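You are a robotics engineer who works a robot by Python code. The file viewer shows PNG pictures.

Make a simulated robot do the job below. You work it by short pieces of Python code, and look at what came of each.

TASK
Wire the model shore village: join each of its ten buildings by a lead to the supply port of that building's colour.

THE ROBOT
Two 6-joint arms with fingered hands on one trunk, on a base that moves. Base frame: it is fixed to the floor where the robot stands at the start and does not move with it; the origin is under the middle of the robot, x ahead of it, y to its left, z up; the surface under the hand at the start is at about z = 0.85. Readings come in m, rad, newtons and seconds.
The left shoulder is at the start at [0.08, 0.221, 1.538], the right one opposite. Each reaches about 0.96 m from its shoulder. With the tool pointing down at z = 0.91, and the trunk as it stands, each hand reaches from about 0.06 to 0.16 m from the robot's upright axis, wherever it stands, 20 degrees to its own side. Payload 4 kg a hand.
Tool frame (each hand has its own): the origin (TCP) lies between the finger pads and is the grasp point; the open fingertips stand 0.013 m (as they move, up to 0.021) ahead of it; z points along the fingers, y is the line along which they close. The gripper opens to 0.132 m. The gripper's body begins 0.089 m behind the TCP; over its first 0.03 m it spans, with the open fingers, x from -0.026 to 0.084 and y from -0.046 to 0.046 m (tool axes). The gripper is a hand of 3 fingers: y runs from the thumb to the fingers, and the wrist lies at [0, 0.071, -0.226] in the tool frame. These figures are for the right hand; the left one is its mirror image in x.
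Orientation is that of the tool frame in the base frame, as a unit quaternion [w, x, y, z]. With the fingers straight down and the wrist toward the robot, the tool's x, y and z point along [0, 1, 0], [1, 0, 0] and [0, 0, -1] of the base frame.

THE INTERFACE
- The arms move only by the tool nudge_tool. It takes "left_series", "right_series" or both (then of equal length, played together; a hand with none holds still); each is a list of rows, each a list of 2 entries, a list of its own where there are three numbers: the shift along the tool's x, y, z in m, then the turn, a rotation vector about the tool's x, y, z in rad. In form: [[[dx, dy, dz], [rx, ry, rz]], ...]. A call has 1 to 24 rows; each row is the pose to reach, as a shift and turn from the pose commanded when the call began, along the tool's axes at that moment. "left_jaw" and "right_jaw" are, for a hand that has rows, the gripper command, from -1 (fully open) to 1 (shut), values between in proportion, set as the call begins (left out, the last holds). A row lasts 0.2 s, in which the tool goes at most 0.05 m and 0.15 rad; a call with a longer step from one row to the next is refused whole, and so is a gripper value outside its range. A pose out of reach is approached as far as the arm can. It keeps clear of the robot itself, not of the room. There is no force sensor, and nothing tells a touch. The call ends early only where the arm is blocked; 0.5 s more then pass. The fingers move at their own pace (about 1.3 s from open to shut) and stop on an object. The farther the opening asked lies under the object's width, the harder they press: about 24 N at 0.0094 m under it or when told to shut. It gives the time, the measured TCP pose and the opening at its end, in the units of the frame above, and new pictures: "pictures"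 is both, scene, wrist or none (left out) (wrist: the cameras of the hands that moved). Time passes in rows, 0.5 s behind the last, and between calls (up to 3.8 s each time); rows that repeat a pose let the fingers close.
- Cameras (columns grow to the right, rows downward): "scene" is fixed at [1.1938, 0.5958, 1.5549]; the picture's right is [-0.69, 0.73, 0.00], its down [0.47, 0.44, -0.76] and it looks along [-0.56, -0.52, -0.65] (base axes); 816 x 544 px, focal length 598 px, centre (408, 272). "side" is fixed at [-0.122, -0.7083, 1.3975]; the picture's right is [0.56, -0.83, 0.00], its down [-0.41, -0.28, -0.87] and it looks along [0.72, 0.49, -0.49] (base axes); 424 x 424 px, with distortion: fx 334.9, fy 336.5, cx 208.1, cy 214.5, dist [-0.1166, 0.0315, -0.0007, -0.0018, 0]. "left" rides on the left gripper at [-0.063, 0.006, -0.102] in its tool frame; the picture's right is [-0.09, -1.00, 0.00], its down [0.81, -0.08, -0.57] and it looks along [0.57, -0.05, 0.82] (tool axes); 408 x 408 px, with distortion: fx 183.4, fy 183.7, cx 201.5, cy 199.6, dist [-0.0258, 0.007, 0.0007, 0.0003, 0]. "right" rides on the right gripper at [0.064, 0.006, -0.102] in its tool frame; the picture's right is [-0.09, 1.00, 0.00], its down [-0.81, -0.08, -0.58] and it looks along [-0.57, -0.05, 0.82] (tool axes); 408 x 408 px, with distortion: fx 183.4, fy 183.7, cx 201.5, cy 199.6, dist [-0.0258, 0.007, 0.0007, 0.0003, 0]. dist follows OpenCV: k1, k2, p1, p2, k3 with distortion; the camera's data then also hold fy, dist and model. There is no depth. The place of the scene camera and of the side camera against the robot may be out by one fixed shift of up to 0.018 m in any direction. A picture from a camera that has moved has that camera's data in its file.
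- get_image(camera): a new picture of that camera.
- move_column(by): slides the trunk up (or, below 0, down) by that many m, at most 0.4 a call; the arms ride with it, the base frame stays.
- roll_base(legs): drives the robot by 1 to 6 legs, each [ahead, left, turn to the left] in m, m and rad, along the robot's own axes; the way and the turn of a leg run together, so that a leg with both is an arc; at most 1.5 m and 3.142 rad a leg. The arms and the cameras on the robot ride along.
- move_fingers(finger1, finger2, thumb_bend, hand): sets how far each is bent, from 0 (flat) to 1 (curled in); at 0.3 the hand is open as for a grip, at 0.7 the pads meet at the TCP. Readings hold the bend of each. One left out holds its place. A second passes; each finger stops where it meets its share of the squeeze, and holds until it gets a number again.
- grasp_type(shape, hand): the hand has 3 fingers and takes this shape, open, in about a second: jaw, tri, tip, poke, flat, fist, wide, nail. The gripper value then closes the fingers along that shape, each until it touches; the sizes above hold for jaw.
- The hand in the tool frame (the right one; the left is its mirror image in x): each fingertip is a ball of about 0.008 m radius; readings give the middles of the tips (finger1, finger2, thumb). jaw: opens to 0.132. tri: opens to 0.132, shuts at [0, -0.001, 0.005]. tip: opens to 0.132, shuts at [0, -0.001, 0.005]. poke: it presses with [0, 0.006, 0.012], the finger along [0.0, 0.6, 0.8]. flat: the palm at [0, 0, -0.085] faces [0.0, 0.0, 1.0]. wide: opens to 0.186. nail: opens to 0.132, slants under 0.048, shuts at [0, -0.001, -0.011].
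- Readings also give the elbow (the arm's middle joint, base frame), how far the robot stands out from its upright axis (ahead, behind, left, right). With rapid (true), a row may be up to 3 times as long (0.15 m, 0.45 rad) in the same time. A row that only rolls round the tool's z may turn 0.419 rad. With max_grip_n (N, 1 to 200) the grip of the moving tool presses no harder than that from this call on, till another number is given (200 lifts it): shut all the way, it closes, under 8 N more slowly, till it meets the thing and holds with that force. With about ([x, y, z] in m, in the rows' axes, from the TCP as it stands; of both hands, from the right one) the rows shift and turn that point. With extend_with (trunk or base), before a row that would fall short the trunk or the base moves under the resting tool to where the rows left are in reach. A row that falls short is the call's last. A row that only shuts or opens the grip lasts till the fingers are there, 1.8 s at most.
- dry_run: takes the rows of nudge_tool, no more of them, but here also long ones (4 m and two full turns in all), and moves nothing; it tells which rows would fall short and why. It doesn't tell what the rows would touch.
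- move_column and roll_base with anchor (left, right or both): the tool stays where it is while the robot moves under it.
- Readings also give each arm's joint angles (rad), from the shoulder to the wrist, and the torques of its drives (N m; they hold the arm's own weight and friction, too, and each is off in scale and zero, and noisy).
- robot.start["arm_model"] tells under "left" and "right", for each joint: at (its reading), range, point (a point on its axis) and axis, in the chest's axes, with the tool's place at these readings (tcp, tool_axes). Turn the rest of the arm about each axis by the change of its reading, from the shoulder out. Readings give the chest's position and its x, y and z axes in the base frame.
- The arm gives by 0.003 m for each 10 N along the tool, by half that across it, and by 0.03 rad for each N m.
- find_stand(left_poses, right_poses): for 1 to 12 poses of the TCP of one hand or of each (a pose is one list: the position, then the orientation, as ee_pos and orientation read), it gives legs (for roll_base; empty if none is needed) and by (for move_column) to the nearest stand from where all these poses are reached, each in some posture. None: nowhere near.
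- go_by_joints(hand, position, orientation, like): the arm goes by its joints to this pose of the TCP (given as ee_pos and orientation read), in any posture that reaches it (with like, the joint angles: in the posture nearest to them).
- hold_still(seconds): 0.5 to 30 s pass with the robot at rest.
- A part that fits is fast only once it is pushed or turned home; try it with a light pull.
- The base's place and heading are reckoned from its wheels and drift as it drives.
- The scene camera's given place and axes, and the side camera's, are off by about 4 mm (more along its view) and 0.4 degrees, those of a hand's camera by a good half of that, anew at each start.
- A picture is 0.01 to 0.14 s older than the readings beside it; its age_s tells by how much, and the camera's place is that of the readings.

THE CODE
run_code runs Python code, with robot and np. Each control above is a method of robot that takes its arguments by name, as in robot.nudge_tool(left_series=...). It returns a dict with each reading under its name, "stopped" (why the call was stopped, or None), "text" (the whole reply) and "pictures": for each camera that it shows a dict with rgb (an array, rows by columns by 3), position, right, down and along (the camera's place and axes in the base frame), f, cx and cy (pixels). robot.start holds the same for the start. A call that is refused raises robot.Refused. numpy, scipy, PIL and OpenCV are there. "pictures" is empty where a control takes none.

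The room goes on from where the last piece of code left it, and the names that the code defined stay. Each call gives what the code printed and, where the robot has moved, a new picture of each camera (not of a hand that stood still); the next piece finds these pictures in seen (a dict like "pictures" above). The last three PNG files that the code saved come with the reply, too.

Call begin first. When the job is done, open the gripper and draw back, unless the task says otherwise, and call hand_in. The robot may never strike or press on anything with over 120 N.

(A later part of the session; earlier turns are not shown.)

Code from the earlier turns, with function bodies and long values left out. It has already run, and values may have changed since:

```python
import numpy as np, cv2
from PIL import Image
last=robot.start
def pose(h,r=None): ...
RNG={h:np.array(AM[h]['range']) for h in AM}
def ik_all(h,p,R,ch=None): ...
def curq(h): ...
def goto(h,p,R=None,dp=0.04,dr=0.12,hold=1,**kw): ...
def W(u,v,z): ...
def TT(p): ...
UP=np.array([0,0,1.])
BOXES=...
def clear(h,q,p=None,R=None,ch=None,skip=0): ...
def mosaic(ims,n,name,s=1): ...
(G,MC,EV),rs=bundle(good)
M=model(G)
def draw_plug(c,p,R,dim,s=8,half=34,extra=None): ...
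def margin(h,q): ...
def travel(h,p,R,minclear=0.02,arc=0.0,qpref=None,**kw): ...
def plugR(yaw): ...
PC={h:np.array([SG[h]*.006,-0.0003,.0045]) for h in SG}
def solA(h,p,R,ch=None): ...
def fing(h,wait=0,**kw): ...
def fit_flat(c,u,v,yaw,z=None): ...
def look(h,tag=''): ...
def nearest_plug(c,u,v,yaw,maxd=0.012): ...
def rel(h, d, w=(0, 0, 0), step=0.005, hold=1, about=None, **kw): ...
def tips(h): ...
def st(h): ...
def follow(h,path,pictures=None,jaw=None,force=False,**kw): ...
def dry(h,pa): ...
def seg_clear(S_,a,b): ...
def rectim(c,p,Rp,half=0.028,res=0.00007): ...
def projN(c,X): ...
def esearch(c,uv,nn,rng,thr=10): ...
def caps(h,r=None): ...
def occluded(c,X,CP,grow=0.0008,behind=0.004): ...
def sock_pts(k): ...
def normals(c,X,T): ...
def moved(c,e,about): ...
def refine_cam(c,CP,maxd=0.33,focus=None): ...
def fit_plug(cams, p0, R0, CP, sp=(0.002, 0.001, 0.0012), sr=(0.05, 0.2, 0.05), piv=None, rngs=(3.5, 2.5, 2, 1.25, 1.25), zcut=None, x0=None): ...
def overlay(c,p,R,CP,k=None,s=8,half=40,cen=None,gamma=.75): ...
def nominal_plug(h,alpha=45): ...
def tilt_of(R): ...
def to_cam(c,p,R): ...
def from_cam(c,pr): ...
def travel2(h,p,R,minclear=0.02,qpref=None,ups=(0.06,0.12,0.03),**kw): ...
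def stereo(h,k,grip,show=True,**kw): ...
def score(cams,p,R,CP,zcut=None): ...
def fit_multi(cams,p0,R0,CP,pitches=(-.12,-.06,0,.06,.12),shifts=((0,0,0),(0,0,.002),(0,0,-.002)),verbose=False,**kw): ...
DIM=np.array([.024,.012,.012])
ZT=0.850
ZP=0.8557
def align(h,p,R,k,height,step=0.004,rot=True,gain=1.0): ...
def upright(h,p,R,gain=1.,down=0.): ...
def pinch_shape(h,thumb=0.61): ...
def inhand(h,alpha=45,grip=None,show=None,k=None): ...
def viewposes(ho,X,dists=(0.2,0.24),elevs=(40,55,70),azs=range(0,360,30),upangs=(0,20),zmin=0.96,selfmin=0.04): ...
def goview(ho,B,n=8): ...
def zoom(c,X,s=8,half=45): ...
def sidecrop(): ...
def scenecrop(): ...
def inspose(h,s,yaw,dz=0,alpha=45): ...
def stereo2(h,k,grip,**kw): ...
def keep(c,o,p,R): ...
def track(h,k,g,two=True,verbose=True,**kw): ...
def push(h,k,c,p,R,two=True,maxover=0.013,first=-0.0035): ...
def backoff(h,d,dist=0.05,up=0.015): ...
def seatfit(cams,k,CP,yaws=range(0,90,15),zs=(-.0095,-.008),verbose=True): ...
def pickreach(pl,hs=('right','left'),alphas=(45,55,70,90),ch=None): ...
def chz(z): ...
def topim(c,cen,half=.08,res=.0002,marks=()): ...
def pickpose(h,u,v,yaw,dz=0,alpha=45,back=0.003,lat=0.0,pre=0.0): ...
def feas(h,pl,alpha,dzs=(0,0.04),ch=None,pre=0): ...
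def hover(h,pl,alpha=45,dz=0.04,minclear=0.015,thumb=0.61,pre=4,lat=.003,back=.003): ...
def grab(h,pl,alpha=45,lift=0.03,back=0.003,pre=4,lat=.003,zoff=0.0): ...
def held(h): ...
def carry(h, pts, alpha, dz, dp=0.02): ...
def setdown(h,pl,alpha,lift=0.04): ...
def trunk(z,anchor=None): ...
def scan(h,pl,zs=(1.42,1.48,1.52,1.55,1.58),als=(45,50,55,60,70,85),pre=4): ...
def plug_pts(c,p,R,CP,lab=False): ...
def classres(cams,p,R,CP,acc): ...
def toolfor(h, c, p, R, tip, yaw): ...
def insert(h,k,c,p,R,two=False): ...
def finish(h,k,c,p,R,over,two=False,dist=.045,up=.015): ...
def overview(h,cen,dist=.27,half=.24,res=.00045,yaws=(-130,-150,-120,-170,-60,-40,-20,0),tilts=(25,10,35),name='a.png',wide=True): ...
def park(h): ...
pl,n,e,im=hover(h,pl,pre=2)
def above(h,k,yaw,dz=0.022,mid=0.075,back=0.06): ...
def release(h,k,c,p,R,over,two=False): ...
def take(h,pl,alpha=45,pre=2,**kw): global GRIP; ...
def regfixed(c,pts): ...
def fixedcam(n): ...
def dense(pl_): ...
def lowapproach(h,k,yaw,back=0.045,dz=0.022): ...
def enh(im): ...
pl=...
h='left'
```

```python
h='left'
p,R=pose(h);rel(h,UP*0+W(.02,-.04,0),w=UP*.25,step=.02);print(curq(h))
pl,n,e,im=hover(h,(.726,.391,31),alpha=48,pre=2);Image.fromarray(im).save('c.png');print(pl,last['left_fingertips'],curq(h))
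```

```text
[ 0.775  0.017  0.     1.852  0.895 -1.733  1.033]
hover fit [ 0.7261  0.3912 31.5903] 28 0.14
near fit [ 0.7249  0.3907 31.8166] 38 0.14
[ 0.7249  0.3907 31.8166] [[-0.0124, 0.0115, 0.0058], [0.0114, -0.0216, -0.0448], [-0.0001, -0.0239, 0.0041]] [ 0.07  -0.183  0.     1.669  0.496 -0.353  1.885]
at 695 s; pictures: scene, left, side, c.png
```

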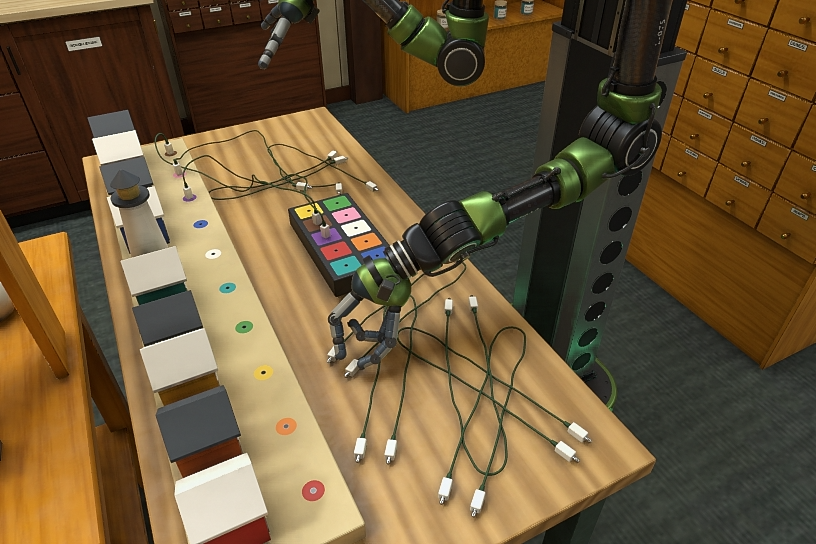

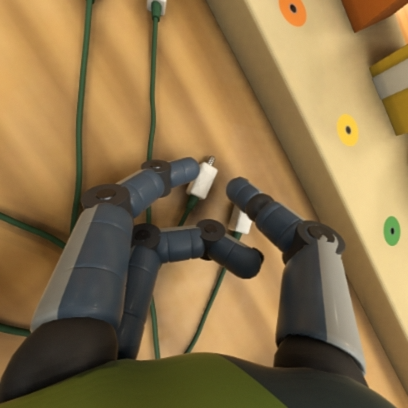

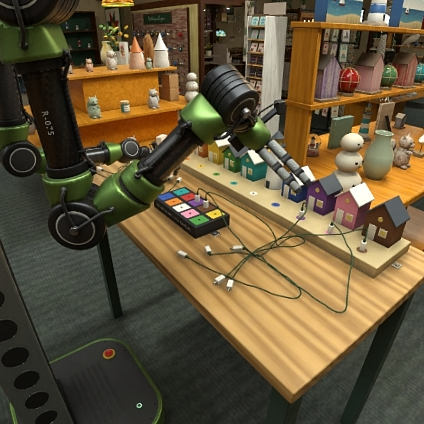

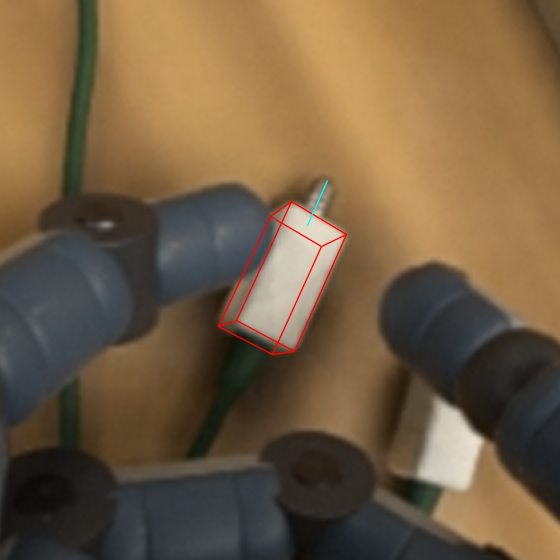

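```python
pl=grab(h,pl,alpha=48,pre=2);print(held(h))
c,p,R,inf=inhand(h,48);GRIP=to_cam(c,p,R);mosaic([overlay(c,p,R,caps(h),None,7,40,cen=p)],1,'c.png')
```

```text
grip [-0.0121, 0.0125, 0.0059] [0.0003, -0.009, 0.0029] 0.0094
True
inhand [-0.0021  0.0001 -0.0017  0.0312 -0.0307 -0.0716] score 0.73 [88] tilt [53.3741 20.7298]
at 702 s; pictures: scene, left, side, c.png
```

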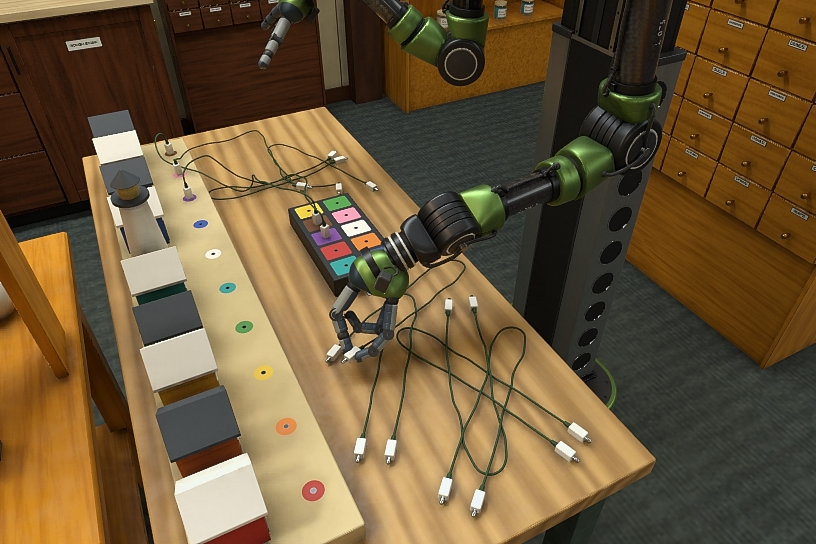

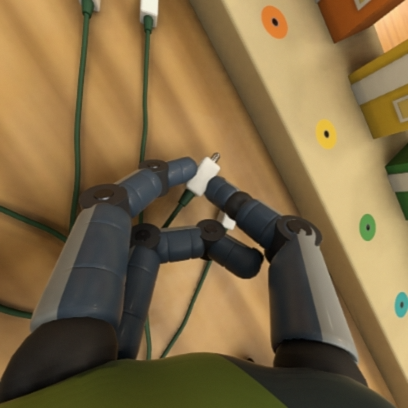

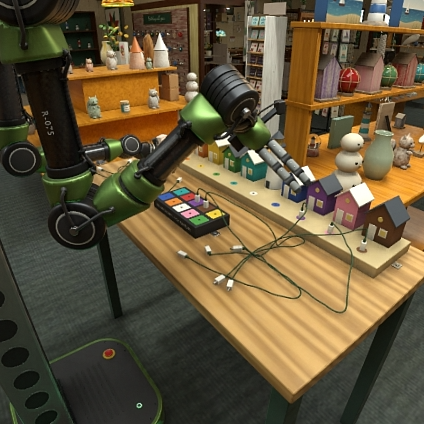

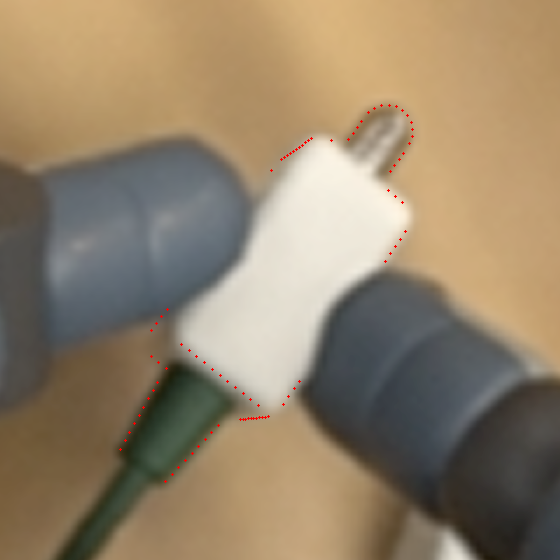

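```python
carry(h,[(.72,.42,35,.05),(.69,.50,45,.05),(.672,.54,52,.03)],48,.05)
c=look(h);Image.fromarray(topim(c,(.67,.54),.09,.0003,marks=[(.672,.54,.025)])).save('a.png')
```

```text
at 704 s; pictures: scene, left, side, a.png
```

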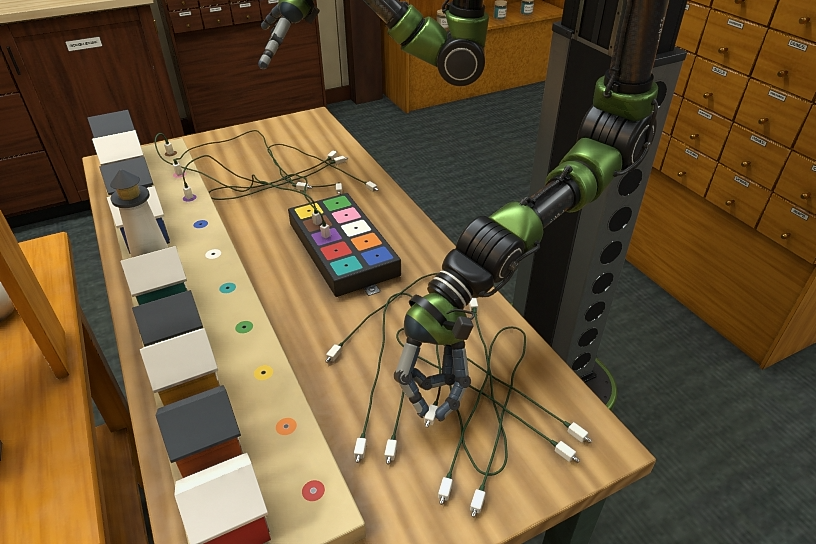

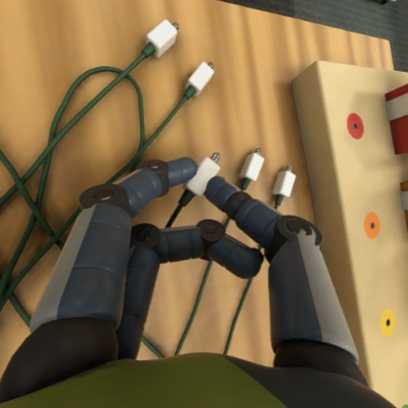

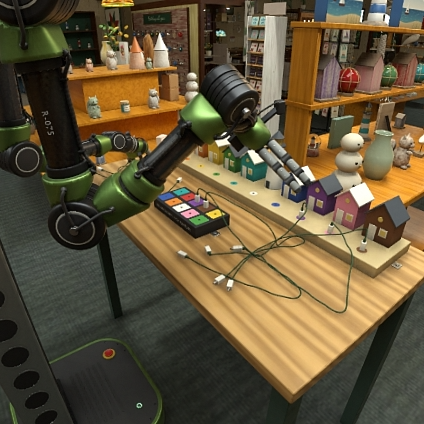

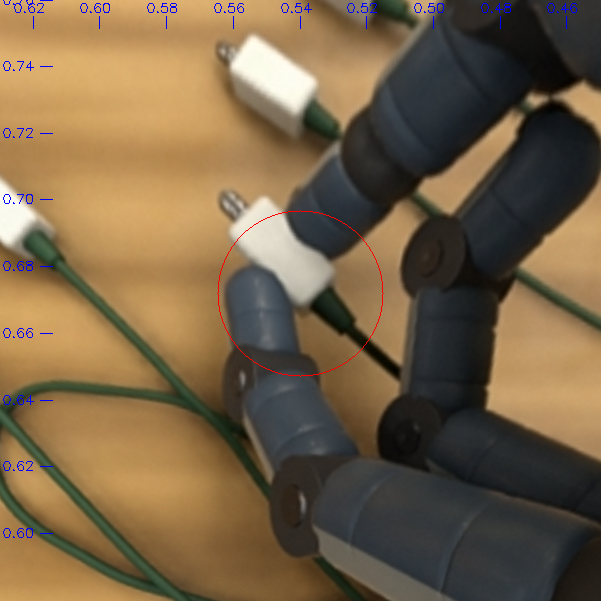

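```python
setdown(h,(.672,.54,52),48)
take(h,(.772,.527,56),alpha=46)
```

```text
Traceback (most recent call last):
  File "code38", line 14, in travel2
    raise err
  File "code38", line 3, in travel2
    try: return travel(h,p,R,minclear,qpref=qpref,**kw)
                ~~~~~~^^^^^^^^^^^^^^^^^^^^^^^^^^^^^^^^^
  File "code21", line 38, in travel
    _,n,pa,i=plan(h,p,R,minclear,arc=arc,qpref=qpref)
             ~~~~^^^^^^^^^^^^^^^^^^^^^^^^^^^^^^^^^^^^
  File "code21", line 36, in plan
    raise RuntimeError('no path: '+str(inf))
RuntimeError: no path: [('slerp', 3, {'margin': 0.233, 'jump': 0.172, 'err': 0.0, 'q': array([ 0.2005,  0.0529,  0.    ,  1.4745, -0.3389, -0.3451,  2.7691]), 'clear': (0.0147, 'board', 2), 'self': 0.287}), ('wrist', 4, {'margin': 0.233, 'jump': 0.129, 'err': 0.0, 'q': array([ 0.2005,  0.0529,  0.    ,  1.4744, -0.3389, -0.3451,  2.7692]), 'clear': (0.0147, 'board', 2), 'self': 0.285}), ('joint', 3, {'margin': 0.233, 'jump': 0.17, 'err': 0.0, 'q': array([ 0.2006,  0.0529,  0.    ,  1.4745, -0.3389, -0.3451,  2.7691]), 'clear': (0.0147, 'board', 2), 'self': 0.286}), ('wrist', 11, {'margin': 0.06, 'jump': 0.255, 'err': 0.0, 'q': array([ 0.2006,  0.0529,  0.    ,  1.4743,  2.8022,  0.3451, -0.372 ]), 'clear': (0.0147, 'board', 2), 'self': 0.278}), ('joint', 14, {'margin': 0.06, 'jump': 0.192, 'err': 0.0, 'q': array([ 0.2006,  0.0529,  0.    ,  1.4743,  2.8022,  0.3451, -0.372 ]), 'clear': (0.0147, 'board', 2), 'self': 0.28})]
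at 710 s; pictures: scene, left, side
```

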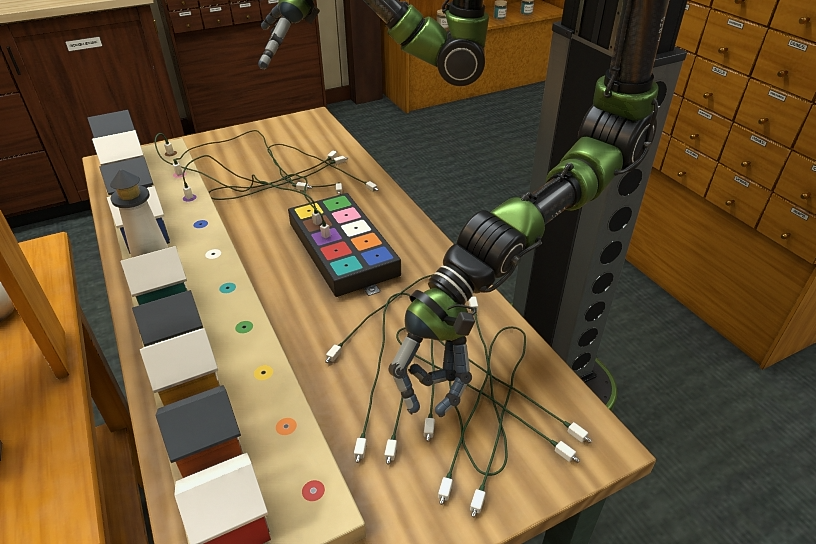

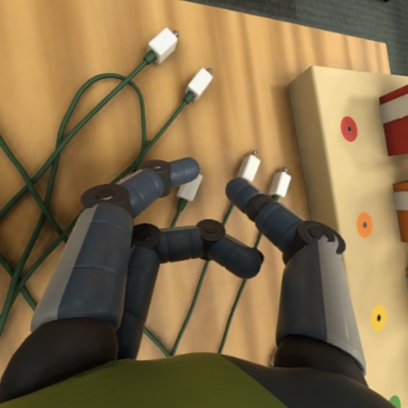

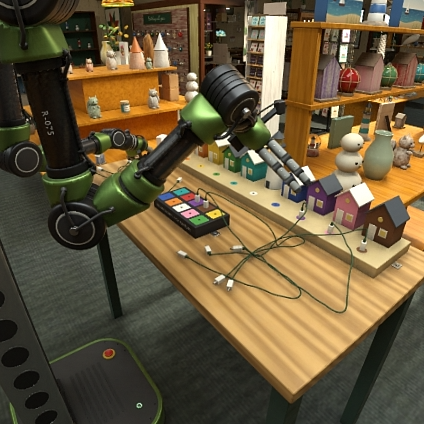

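```python
def fclear(h,p,R,names=('board','box'),thumb_y=None):
    tp,tR=pose(h);r=dict(last)
    if thumb_y is not None:
        T=[list(t) for t in last[h+'_fingertips']];T[2][1]=thumb_y;r[h+'_fingertips']=T
    best={}
    for j,(a,b,rr) in enumerate(caps(h,r)):
        X=np.array([TT(p+R@(tR.T@(a+(b-a)*t-tp))) for t in np.linspace(0,1,8)])
        for n in names:
            u0,u1,v0,v1,z1=BOXES[n]
            d=np.stack([np.maximum(u0-X[:,0],X[:,0]-u1),np.maximum(v0-X[:,1],X[:,1]-v1),X[:,2]-z1],1)
            dd=(np.linalg.norm(np.maximum(d,0),axis=1)+np.minimum(d.max(1),0)-rr).min()
            if n not in best or dd<best[n][0]: best[n]=(round(float(dd),4),j)
    return best
print(BOXES)
for al in (45,55):
  for ty in (-.024,-.018,-.009):
    print(al,ty,fclear(h,*pickpose(h,.772,.527,56,alpha=al,lat=.003 if ty<-.02 else .001,pre=2),thumb_y=ty))
c=look(h)
for a in [(.772,.527,56),(.736,.548,54)]: print(fit_flat(c,*a))
Image.fromarray(topim(c,(.77,.53),.08,.00025)).save('a.png')
```

```text
{'table': (0.42, 1.05, -0.52, 0.73, 0.851), 'box': (0.56, 0.695, -0.03, 0.23, 0.892), 'board': (0.805, 1.03, -0.44, 0.64, 0.886), 'houses': (0.905, 1.03, -0.44, 0.64, 1.02), 'light': (0.905, 1.0, -0.005, 0.095, 1.12), 'shelf': (1.06, 2, -2, 2, 2.0)}
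45 -0.024 {'board': (0.0047, 7), 'box': (0.2215, 5)}
45 -0.018 {'board': (0.0059, 7), 'box': (0.2203, 5)}
45 -0.009 {'board': (0.0112, 7), 'box': (0.2203, 5)}
55 -0.024 {'board': (0.002, 7), 'box': (0.2309, 5)}
55 -0.018 {'board': (0.0032, 7), 'box': (0.2298, 5)}
55 -0.009 {'board': (0.0087, 7), 'box': (0.2298, 5)}
(array([ 0.773 ,  0.5276, 56.1327]), 38, 0.09490729386918076)
(array([ 0.737 ,  0.5485, 53.8598]), 38, 0.09647949454895545)
at 710 s; pictures: a.png
```

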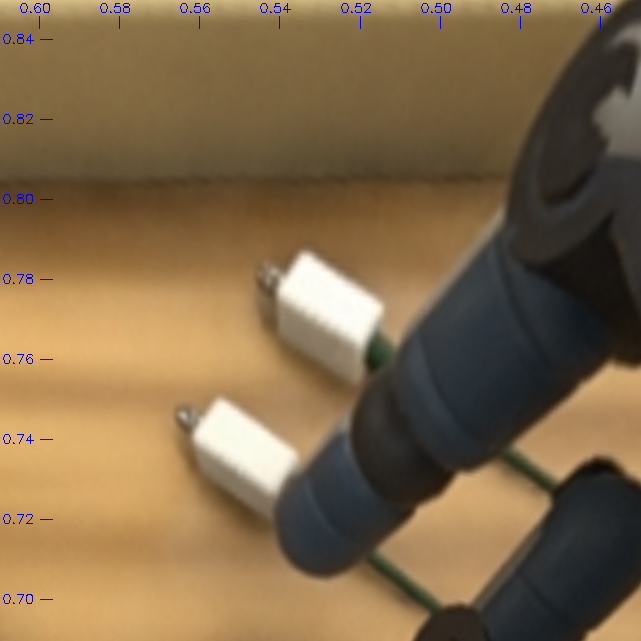

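```python
take(h,(.773,.5276,56),alpha=45,minclear=.008,thumb=.62,lat=.002)
```

```text
hover fit [ 0.7726  0.5269 55.765 ] 25 0.15
near fit [ 0.7721  0.5284 55.7023] 32 0.16
grip [-0.0124, 0.0111, 0.0038] [0.0004, -0.0092, 0.0041] 0.0094
inhand [-0.0013  0.0002 -0.0001  0.028   0.0166  0.0169] score 0.64 [90] tilt [33.617 46.39 ]
at 721 s; pictures: scene, left, side, c.png
```

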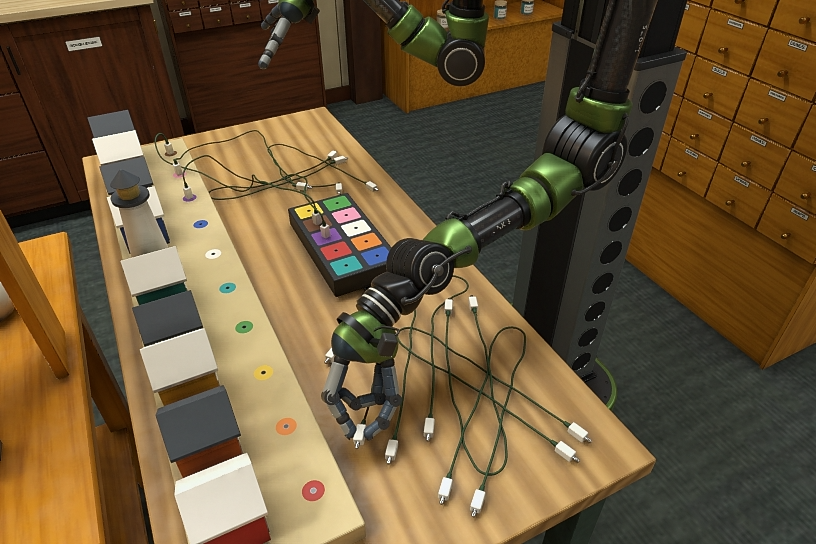

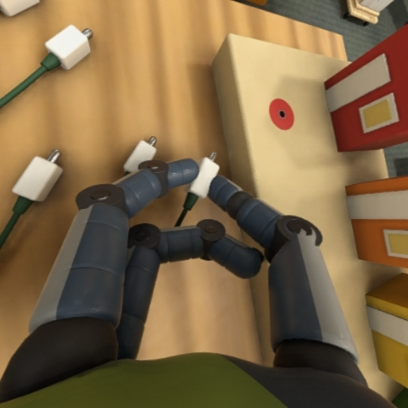

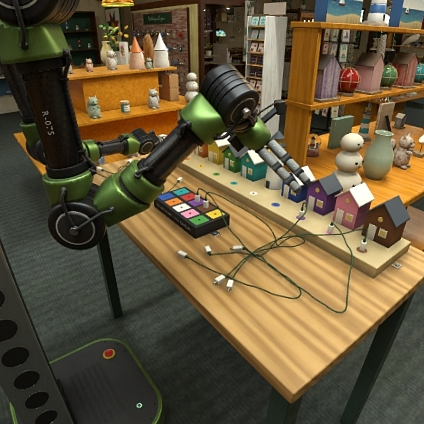

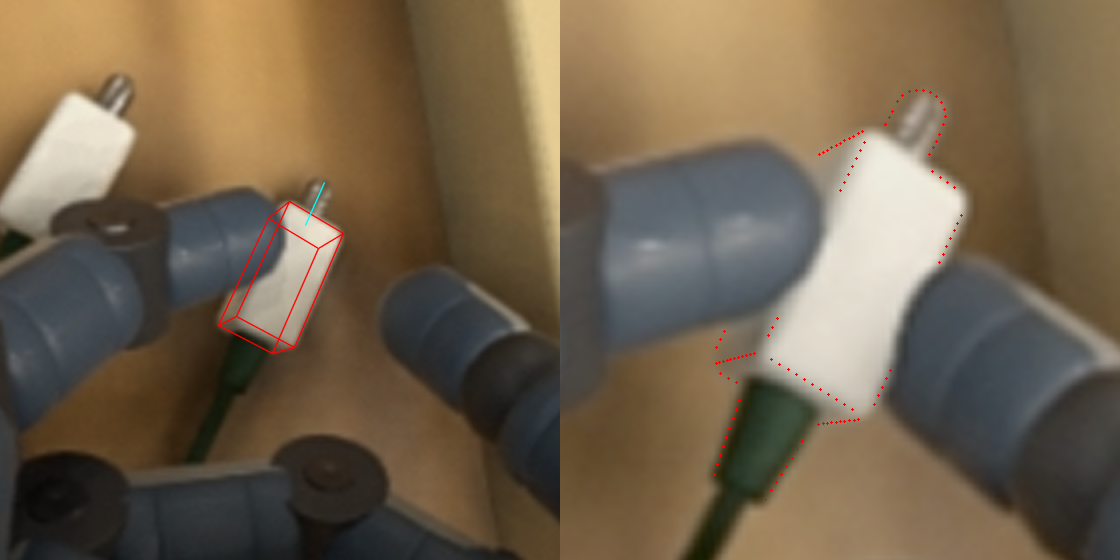

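```python
rel(h,UP*.06+W(-.02,-.05,0),step=.015)
p_,R_=inspose(h,W(.75,.30,ZT),160,dz=.13);travel(h,p_,R_,qpref=solA(h,p_,R_));print(curq(h),held(h))
k='Bteal';c,p,R,inf=above(h,k,160,mid=.07,back=.06)
```

```text
[-0.063  0.014  0.     1.96  -0.429 -1.422 -1.208] True
inhand [-0.0025  0.0001 -0.0005 -0.0497  0.0136  0.0258] score 0.80 [103] tilt [ 0.5513 -0.9586]
tip [ 3.0039 -3.7405 15.0065] from pick fit [ 3.1217 -3.5158 14.8373] [ 1.0322 -0.5506]
at 736 s; pictures: scene, left, side, a.png
```

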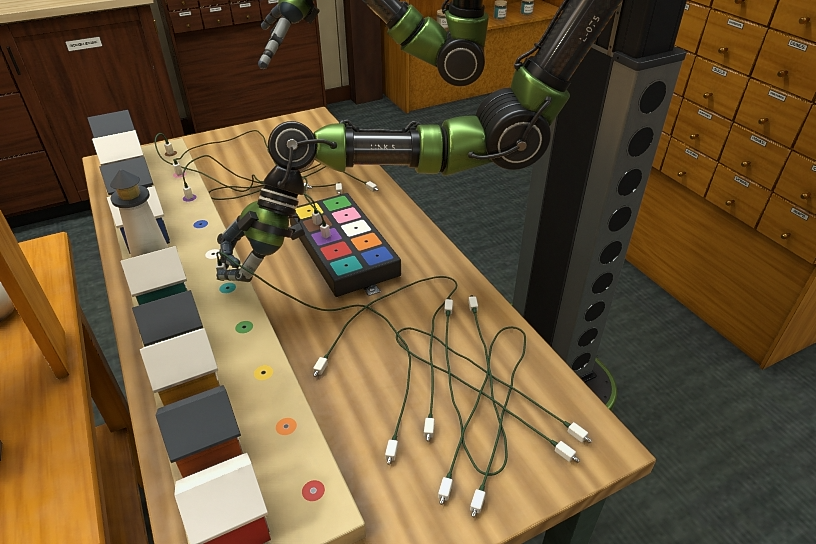

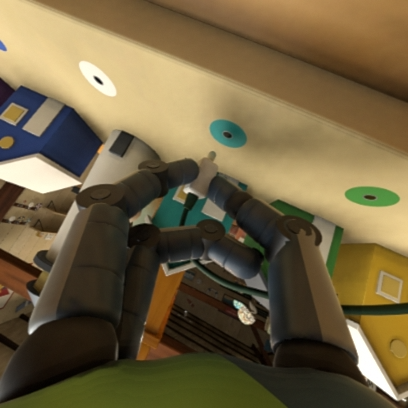

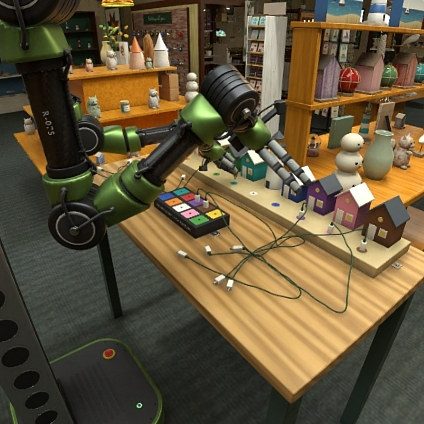

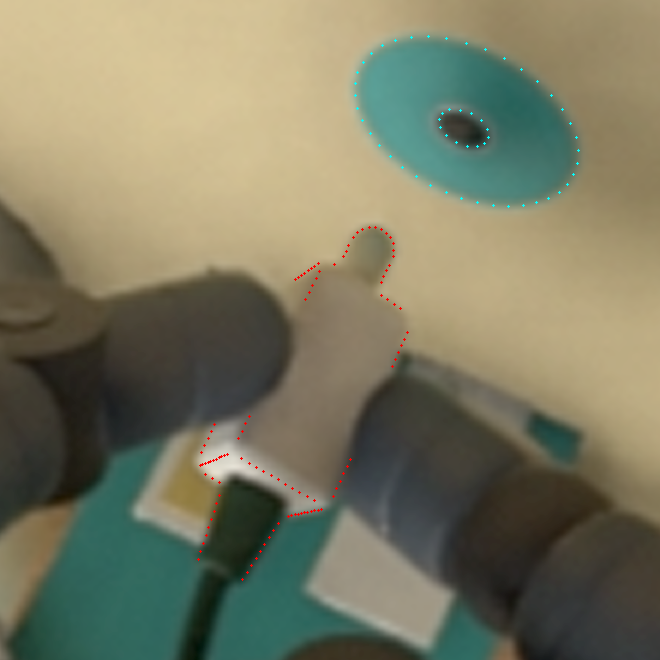

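```python
ok,c,o,p,R,over=insert(h,k,c,p,R)
```

```text
tip [-0.02  0.3   5.67] tilt [0.1 0. ] dx [ 0.1  0.  -0.   0.3  0.3 -0. ] rms 0.23 tq [17.67  6.73 -0.53  0.38]
tip [0.4  0.11 1.87] tilt [0.5 0. ] dx [-0.   0.   0.   0.3  0.3 -0.1] rms 0.25 tq [16.8   6.76 -0.5   0.53]
tip [ 0.65 -0.2  -1.89] tilt [ 3.2 -0.4] dx [-0.5  0.3 -0.   0.1  2.5 -0.7] rms 0.27 tq [14.94  5.53 -0.29  0.21]
tip [ 1.41 -0.33 -3.14] tilt [3.  0.4] dx [-0.3  0.2 -0.   0.  -0.5 -0.7] rms 0.30 tq [14.72  4.82 -0.15  0.2 ]
tip [ 1.61 -0.31 -4.16] tilt [1.3 1.7] dx [-0.4  0.2  0.   0.5 -2.1 -0.5] rms 0.33 tq [12.88  3.86  0.    0.11]
tip [ 1.52 -0.21 -5.31] tilt [1.1 1.3] dx [-0.6  0.5  0.   0.3 -0.1  0.4] rms 0.32 tq [12.08  2.37  0.13 -0.24]
tip [ 0.88 -0.37 -9.12] tilt [-0.7  1. ] dx [ 0.   0.2  0.1  0.3 -1.4  1. ] rms 0.27 tq [12.01  3.38 -0.03  0.11]
seated 6.4
at 742 s; pictures: scene, left, side, a.png
```

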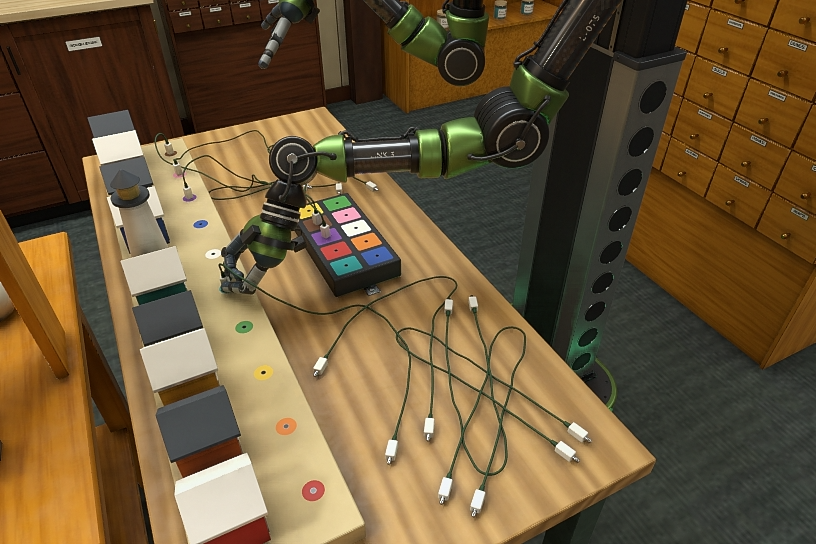

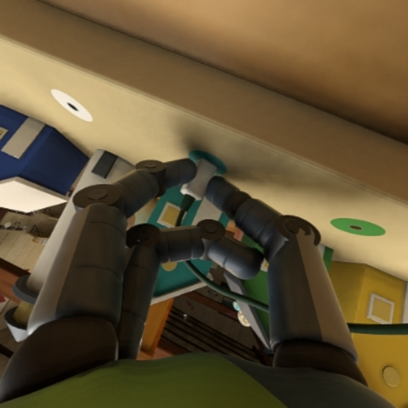

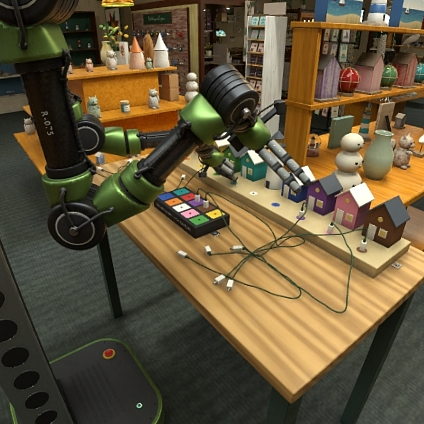

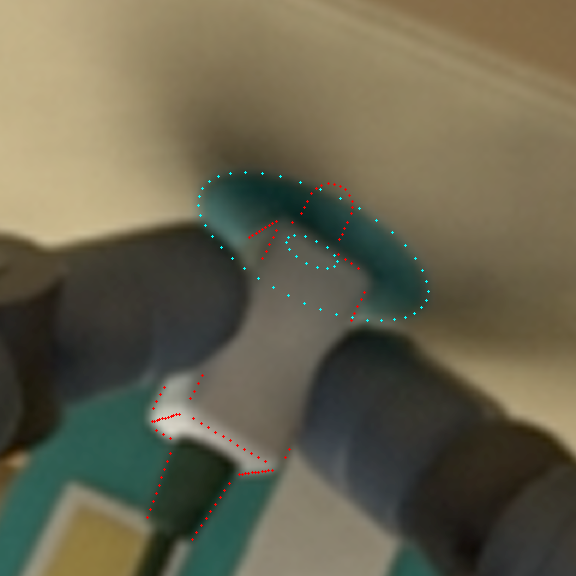

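```python
d=finish(h,k,c,p,R,over)
```

```text
Bteal tip [ 0.11 -0.39 -8.98] tilt [-0.2  0.3] score 0.71 [-9.0, -8.9, -9.0, -9.0]
[0.8569 0.1589 0.9027] f1 [0.8509 0.1341 0.899 ] [-0.0121  0.0222  0.0054] [-1.65 16.36  7.34 -0.45  0.4   0.28]
Bteal tip [ -0.17   0.6  -10.07] tilt [-1.8  1.6] score 0.77 [-10.1, -8.8, -8.9, -8.7]
at 746 s; pictures: scene, left, side, b.png
```

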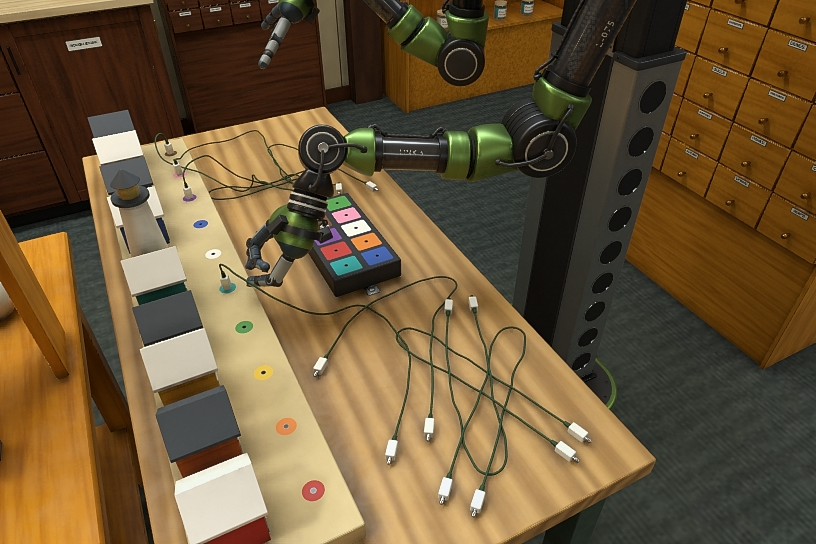

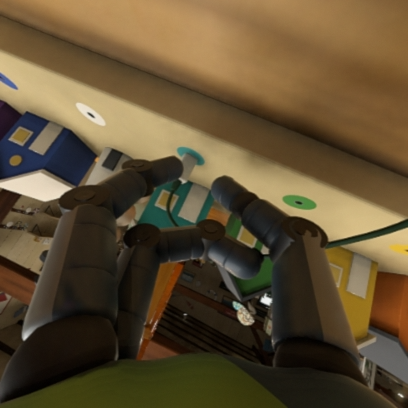

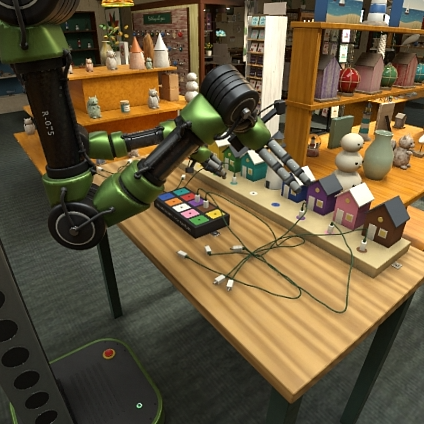

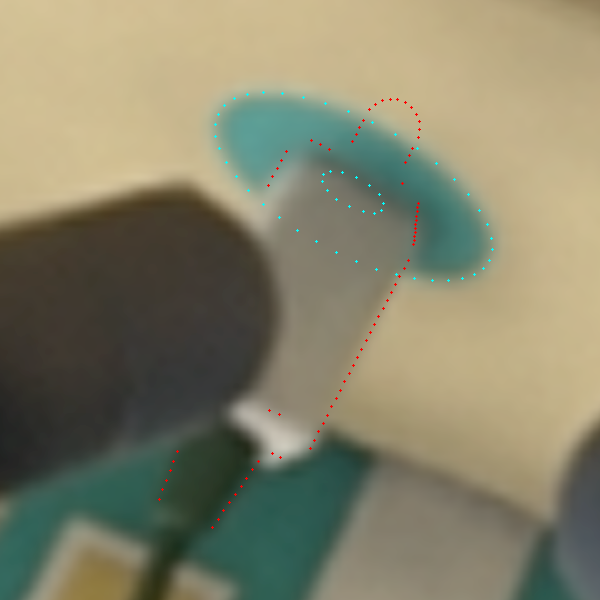

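```python
rel(h,d*.035+W(0,-.025,0)+UP*.015,step=.01)
c=look(h); Image.fromarray(cv2.resize(c['rgb'],None,fx=2,fy=2,interpolation=cv2.INTER_CUBIC)).save('a.png')
```

```text
at 748 s; pictures: scene, left, side, a.png
```

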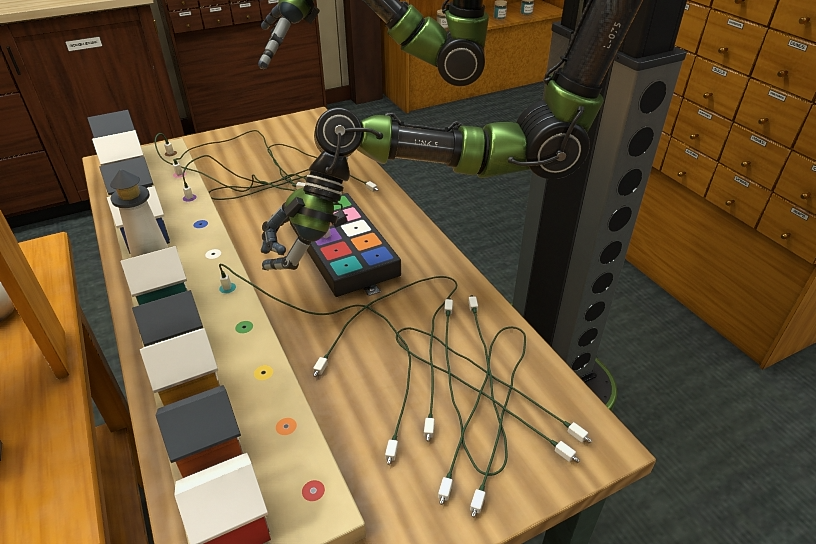

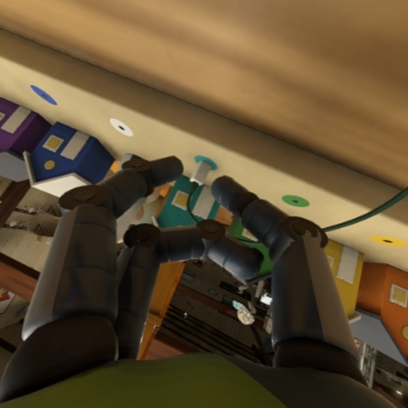

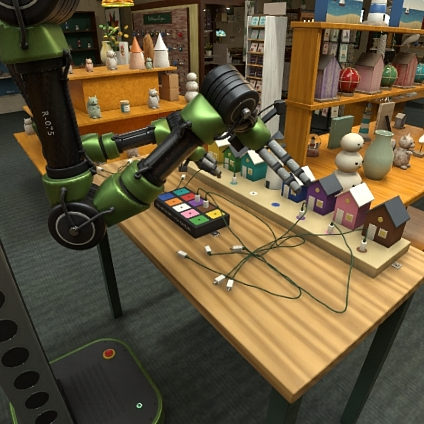

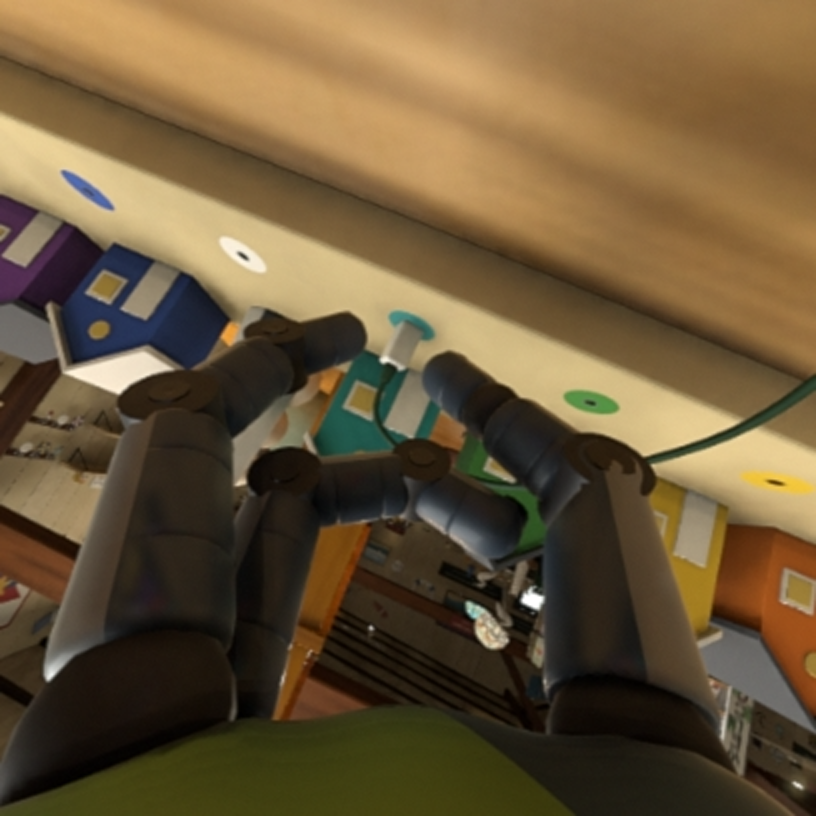

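```python
rel(h,UP*.09+W(-.02,.02,0),step=.03)
p_,R_=pickpose(h,.672,.54,52,dz=.12,alpha=48);travel2(h,p_,R_,minclear=.05,qpref=solA(h,p_,R_))
take(h,(.672,.54,52),alpha=45)
```

```text
hover fit [ 0.6733  0.5402 56.7462] 25 0.12
near fit [ 0.6728  0.5406 56.7324] 38 0.18
grip [-0.0119, 0.0182, 0.0069] [-0.0003, -0.0024, -0.0001] 0.0092
inhand [-0.0022  0.0003 -0.0004 -0.0042  0.0148 -0.0894] score 0.82 [86] tilt [44.7534 35.7361]
at 769 s; pictures: scene, left, side, c.png
```

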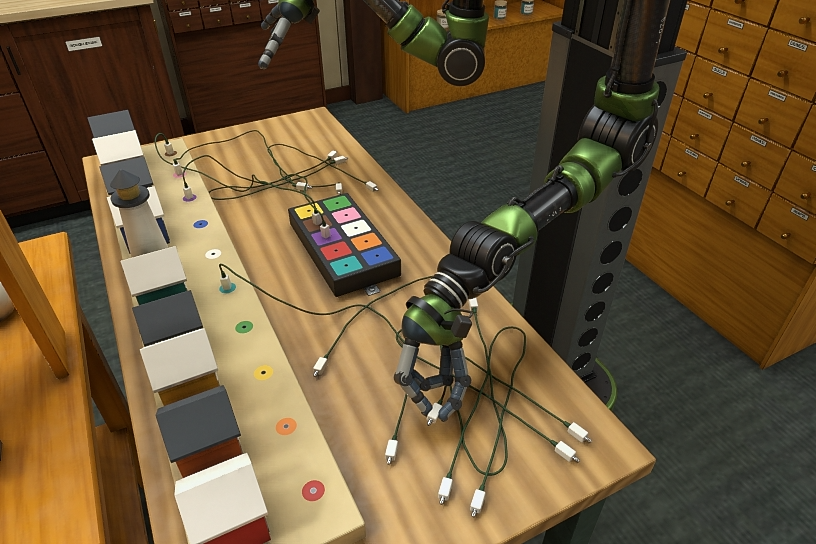

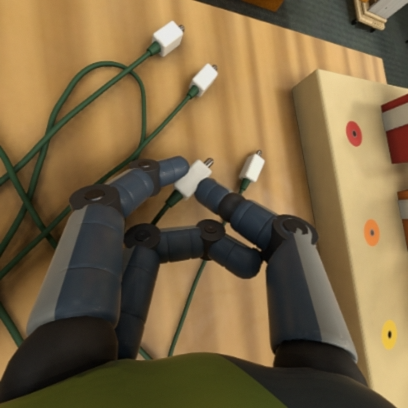

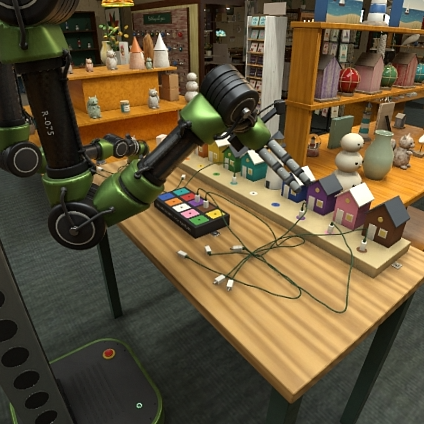

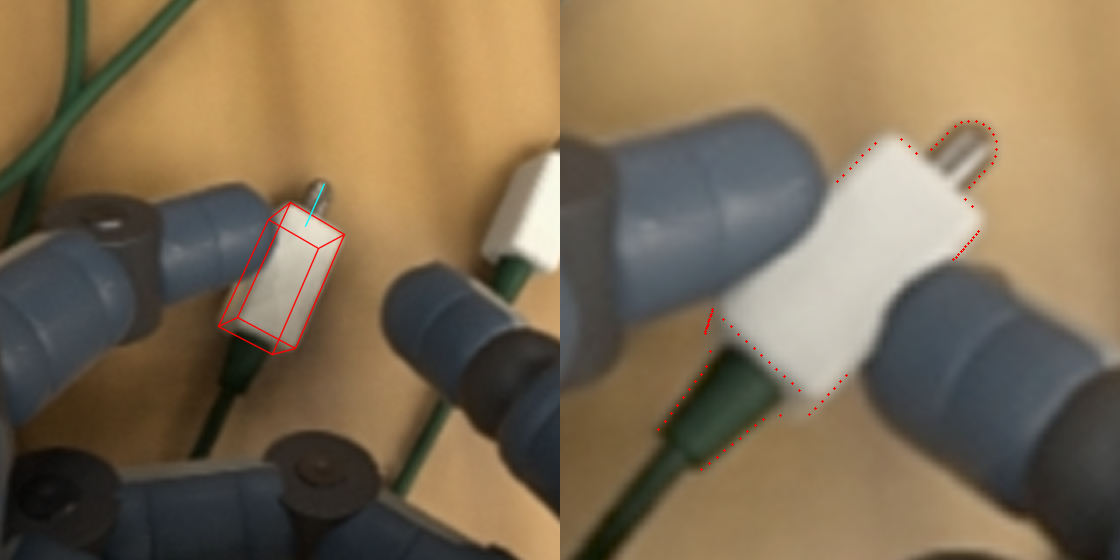

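```python
print(last['left_bend'])
rel(h,-UP*.029,step=.006);fing(h,finger1=0.645,thumb_bend=0.64);rel(h,UP*.03,step=.01)
pinch_shape(h,.61);c=look(h);pl=fit_flat(c,*nearest_plug(c,.673,.541,50,maxd=.03))[0];print(pl)
pl,n,e,im=hover(h,pl,alpha=45,pre=2);Image.fromarray(im).save('c.png')
p,R=pickpose(h,*pl,dz=0.003,alpha=45,lat=.003,back=.003,pre=2);goto(h,p,R,dp=0.006)
c=look(h);pl2,n,e=fit_flat(c,*pl);print(pl2,n,e);Image.fromarray(draw_plug(c,W(pl2[0],pl2[1],ZP),plugR(pl2[2]),DIM,8,40)).save('b.png');st(h)
```

```text
[0.64, 1.0, 0.79]
[ 0.6698  0.5387 61.9253]
hover fit [ 0.6698  0.5392 62.5638] 28 0.12
Traceback (most recent call last):
  File "code110", line 4, in <module>
    pl,n,e,im=hover(h,pl,alpha=45,pre=2);Image.fromarray(im).save('c.png')
              ~~~~~^^^^^^^^^^^^^^^^^^^^^
  File "code63", line 17, in hover
    p,R=pickpose(h,*pl,dz=0.015,alpha=alpha,lat=lat,pre=pre,back=back);goto(h,p,R,dp=0.012)
                                                                       ~~~~^^^^^^^^^^^^^^^^
  File "code4", line 52, in goto
    return follow(h,interp(p0,R0,p,R,dp,dr)+[(p,R)]*hold,**kw)
  File "code32", line 12, in follow
    if c['margin']<0.02 or c['err']>2e-3 or c['jump']>0.8: raise RuntimeError('bad path %s'%c)
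                                                           ^^^^^^^^^^^^^^^^^^^^^^^^^^^^^^^^^^^
RuntimeError: bad path {'margin': -0.104, 'jump': 0.06, 'err': 0.0, 'q': array([ 0.236 , -0.1673,  0.    ,  1.6272, -0.6643, -0.313 ,  3.1058])}
at 777 s; pictures: scene, left, side
```

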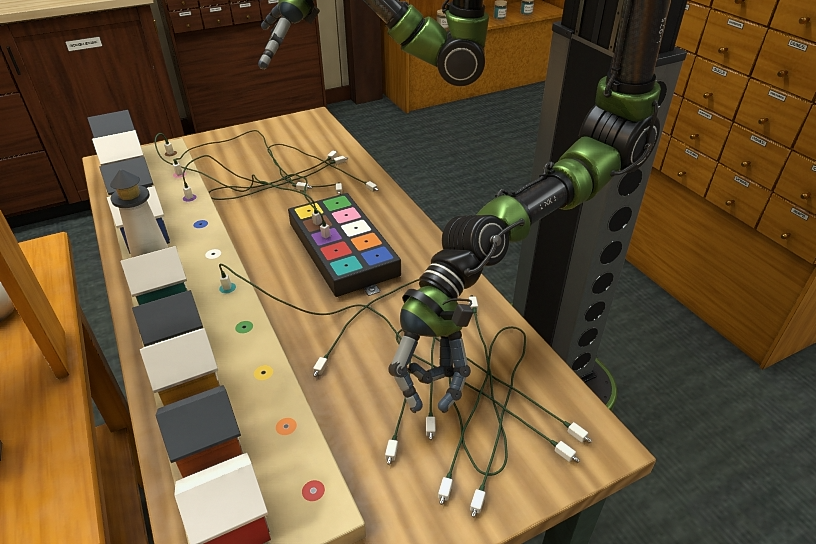

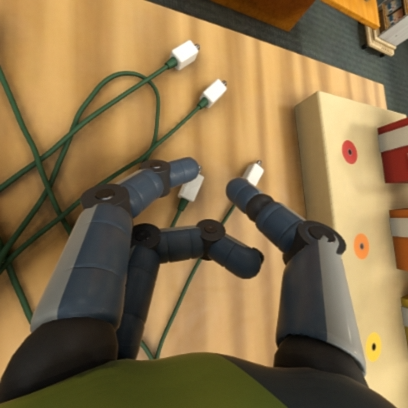

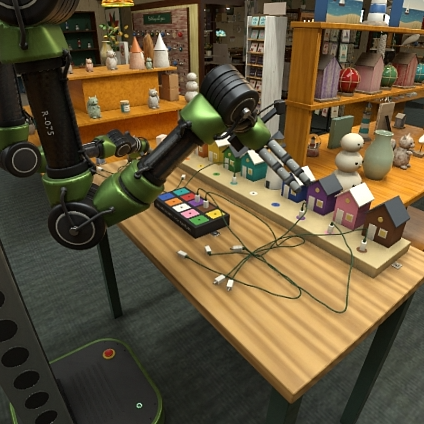

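```python
pl=(.6698,.5392,62.5);scan(h,pl,zs=(1.34,1.38,1.42,1.46,1.5,1.55),als=(40,45,48,52,55,60),pre=2);print(curq(h),RNG[h])
for z in (1.38,1.46,1.55):
    for al in (45,52):
        print(z,al,[q.round(2) for q in ik_all(h,*pickpose(h,*pl,alpha=al,pre=2),chz(z))])
```

```text
1.34 [0.12, 0.23, 0.28, 0.33, 0.35, 0.38]
1.38 [-0.04, 0.15, 0.22, 0.29, 0.33, 0.37]
1.42 [-0.04, 0.01, 0.13, 0.24, 0.3, 0.36]
1.46 [-0.01, -0.07, -0.01, 0.16, 0.25, 0.35]
1.5 [0.25, -0.07, -0.01, 0.02, 0.18, 0.33]
1.55 [0.26, 0.17, 0.09, -0.03, -0.06, 0.28]
[ 0.244 -0.195  0.     1.73  -0.508 -0.36   2.939] [[-1.8675  1.8675]
 [-1.1519  2.1642]
 [ 0.      0.    ]
 [ 0.0349  2.5656]
 [-2.8623  2.8623]
 [-2.0071  2.0071]
 [-3.002   3.002 ]]
1.38 45 [array([ 0.23, -0.18,  0.  ,  1.83,  2.71,  0.48, -0.29]), array([ 0.23, -0.18,  0.  ,  1.83, -0.43, -0.48,  2.86])]
1.38 52 [array([ 0.27, -0.15,  0.  ,  1.87, -0.22, -0.62,  2.71]), array([ 0.27, -0.15,  0.  ,  1.87,  2.93,  0.62, -0.43])]
1.46 45 [array([ 0.23, -0.15,  0.  ,  1.57,  2.38,  0.29,  0.07]), array([ 0.23, -0.15,  0.  ,  1.57, -0.76, -0.29, -3.08])]
1.46 52 [array([ 0.27, -0.13,  0.  ,  1.62, -0.33, -0.39,  2.84]), array([ 0.27, -0.13,  0.  ,  1.62,  2.81,  0.39, -0.3 ])]
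1.55 45 [array([ 0.23, -0.05,  0.  ,  1.18,  1.2 ,  0.21,  1.27]), array([ 0.23, -0.05,  0.  ,  1.18, -1.94, -0.21, -1.87])]
1.55 52 [array([ 0.27, -0.05,  0.  ,  1.26,  2.22,  0.16,  0.31]), array([ 0.27, -0.05,  0.  ,  1.26, -0.93, -0.16, -2.83])]
at 777 s; pictures: none, as the robot has not moved
```

```python
rel(h,UP*.03,w=-UP*.15,step=.02)
trunk(1.37,h);print(curq(h),TT(pose('right')[0]),clear('right',curq('right')))
pl,n,e,im=hover(h,pl,alpha=46,pre=2);Image.fromarray(im).save('c.png')
p,R=pickpose(h,*pl,dz=0.003,alpha=46,lat=.003,back=.003,pre=2);goto(h,p,R,dp=0.006)
c=look(h);pl2,n,e=fit_flat(c,*pl);print(pl2,n,e,(pose(h)[0]-p)*1000);Image.fromarray(draw_plug(c,W(pl2[0],pl2[1],ZP),plugR(pl2[2]),DIM,8,40)).save('b.png');st(h);print(curq(h))
```

```text
[ 0.33  -0.215  0.     2.098  0.072 -0.668  2.321] [ 0.6384 -0.2515  1.0296] (0.154, 'table', 14)
hover fit [ 0.6702  0.5385 62.2889] 26 0.16
near fit [ 0.671   0.5384 61.9127] 37 0.16
[ 0.671   0.5395 62.218 ] 38 0.11639139492622183 [ 0.1696  1.0313 -0.3832]
[0.6656 0.5309 0.8608] f1 [0.6553 0.5458 0.8603] [-0.0122  0.0118  0.0065] [-1.8   6.6   7.26 -0.41  1.04  0.13]
[ 0.246 -0.195  0.     1.885 -0.358 -0.515  2.784]
at 784 s; pictures: scene, right, left, side, c.png, b.png
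```

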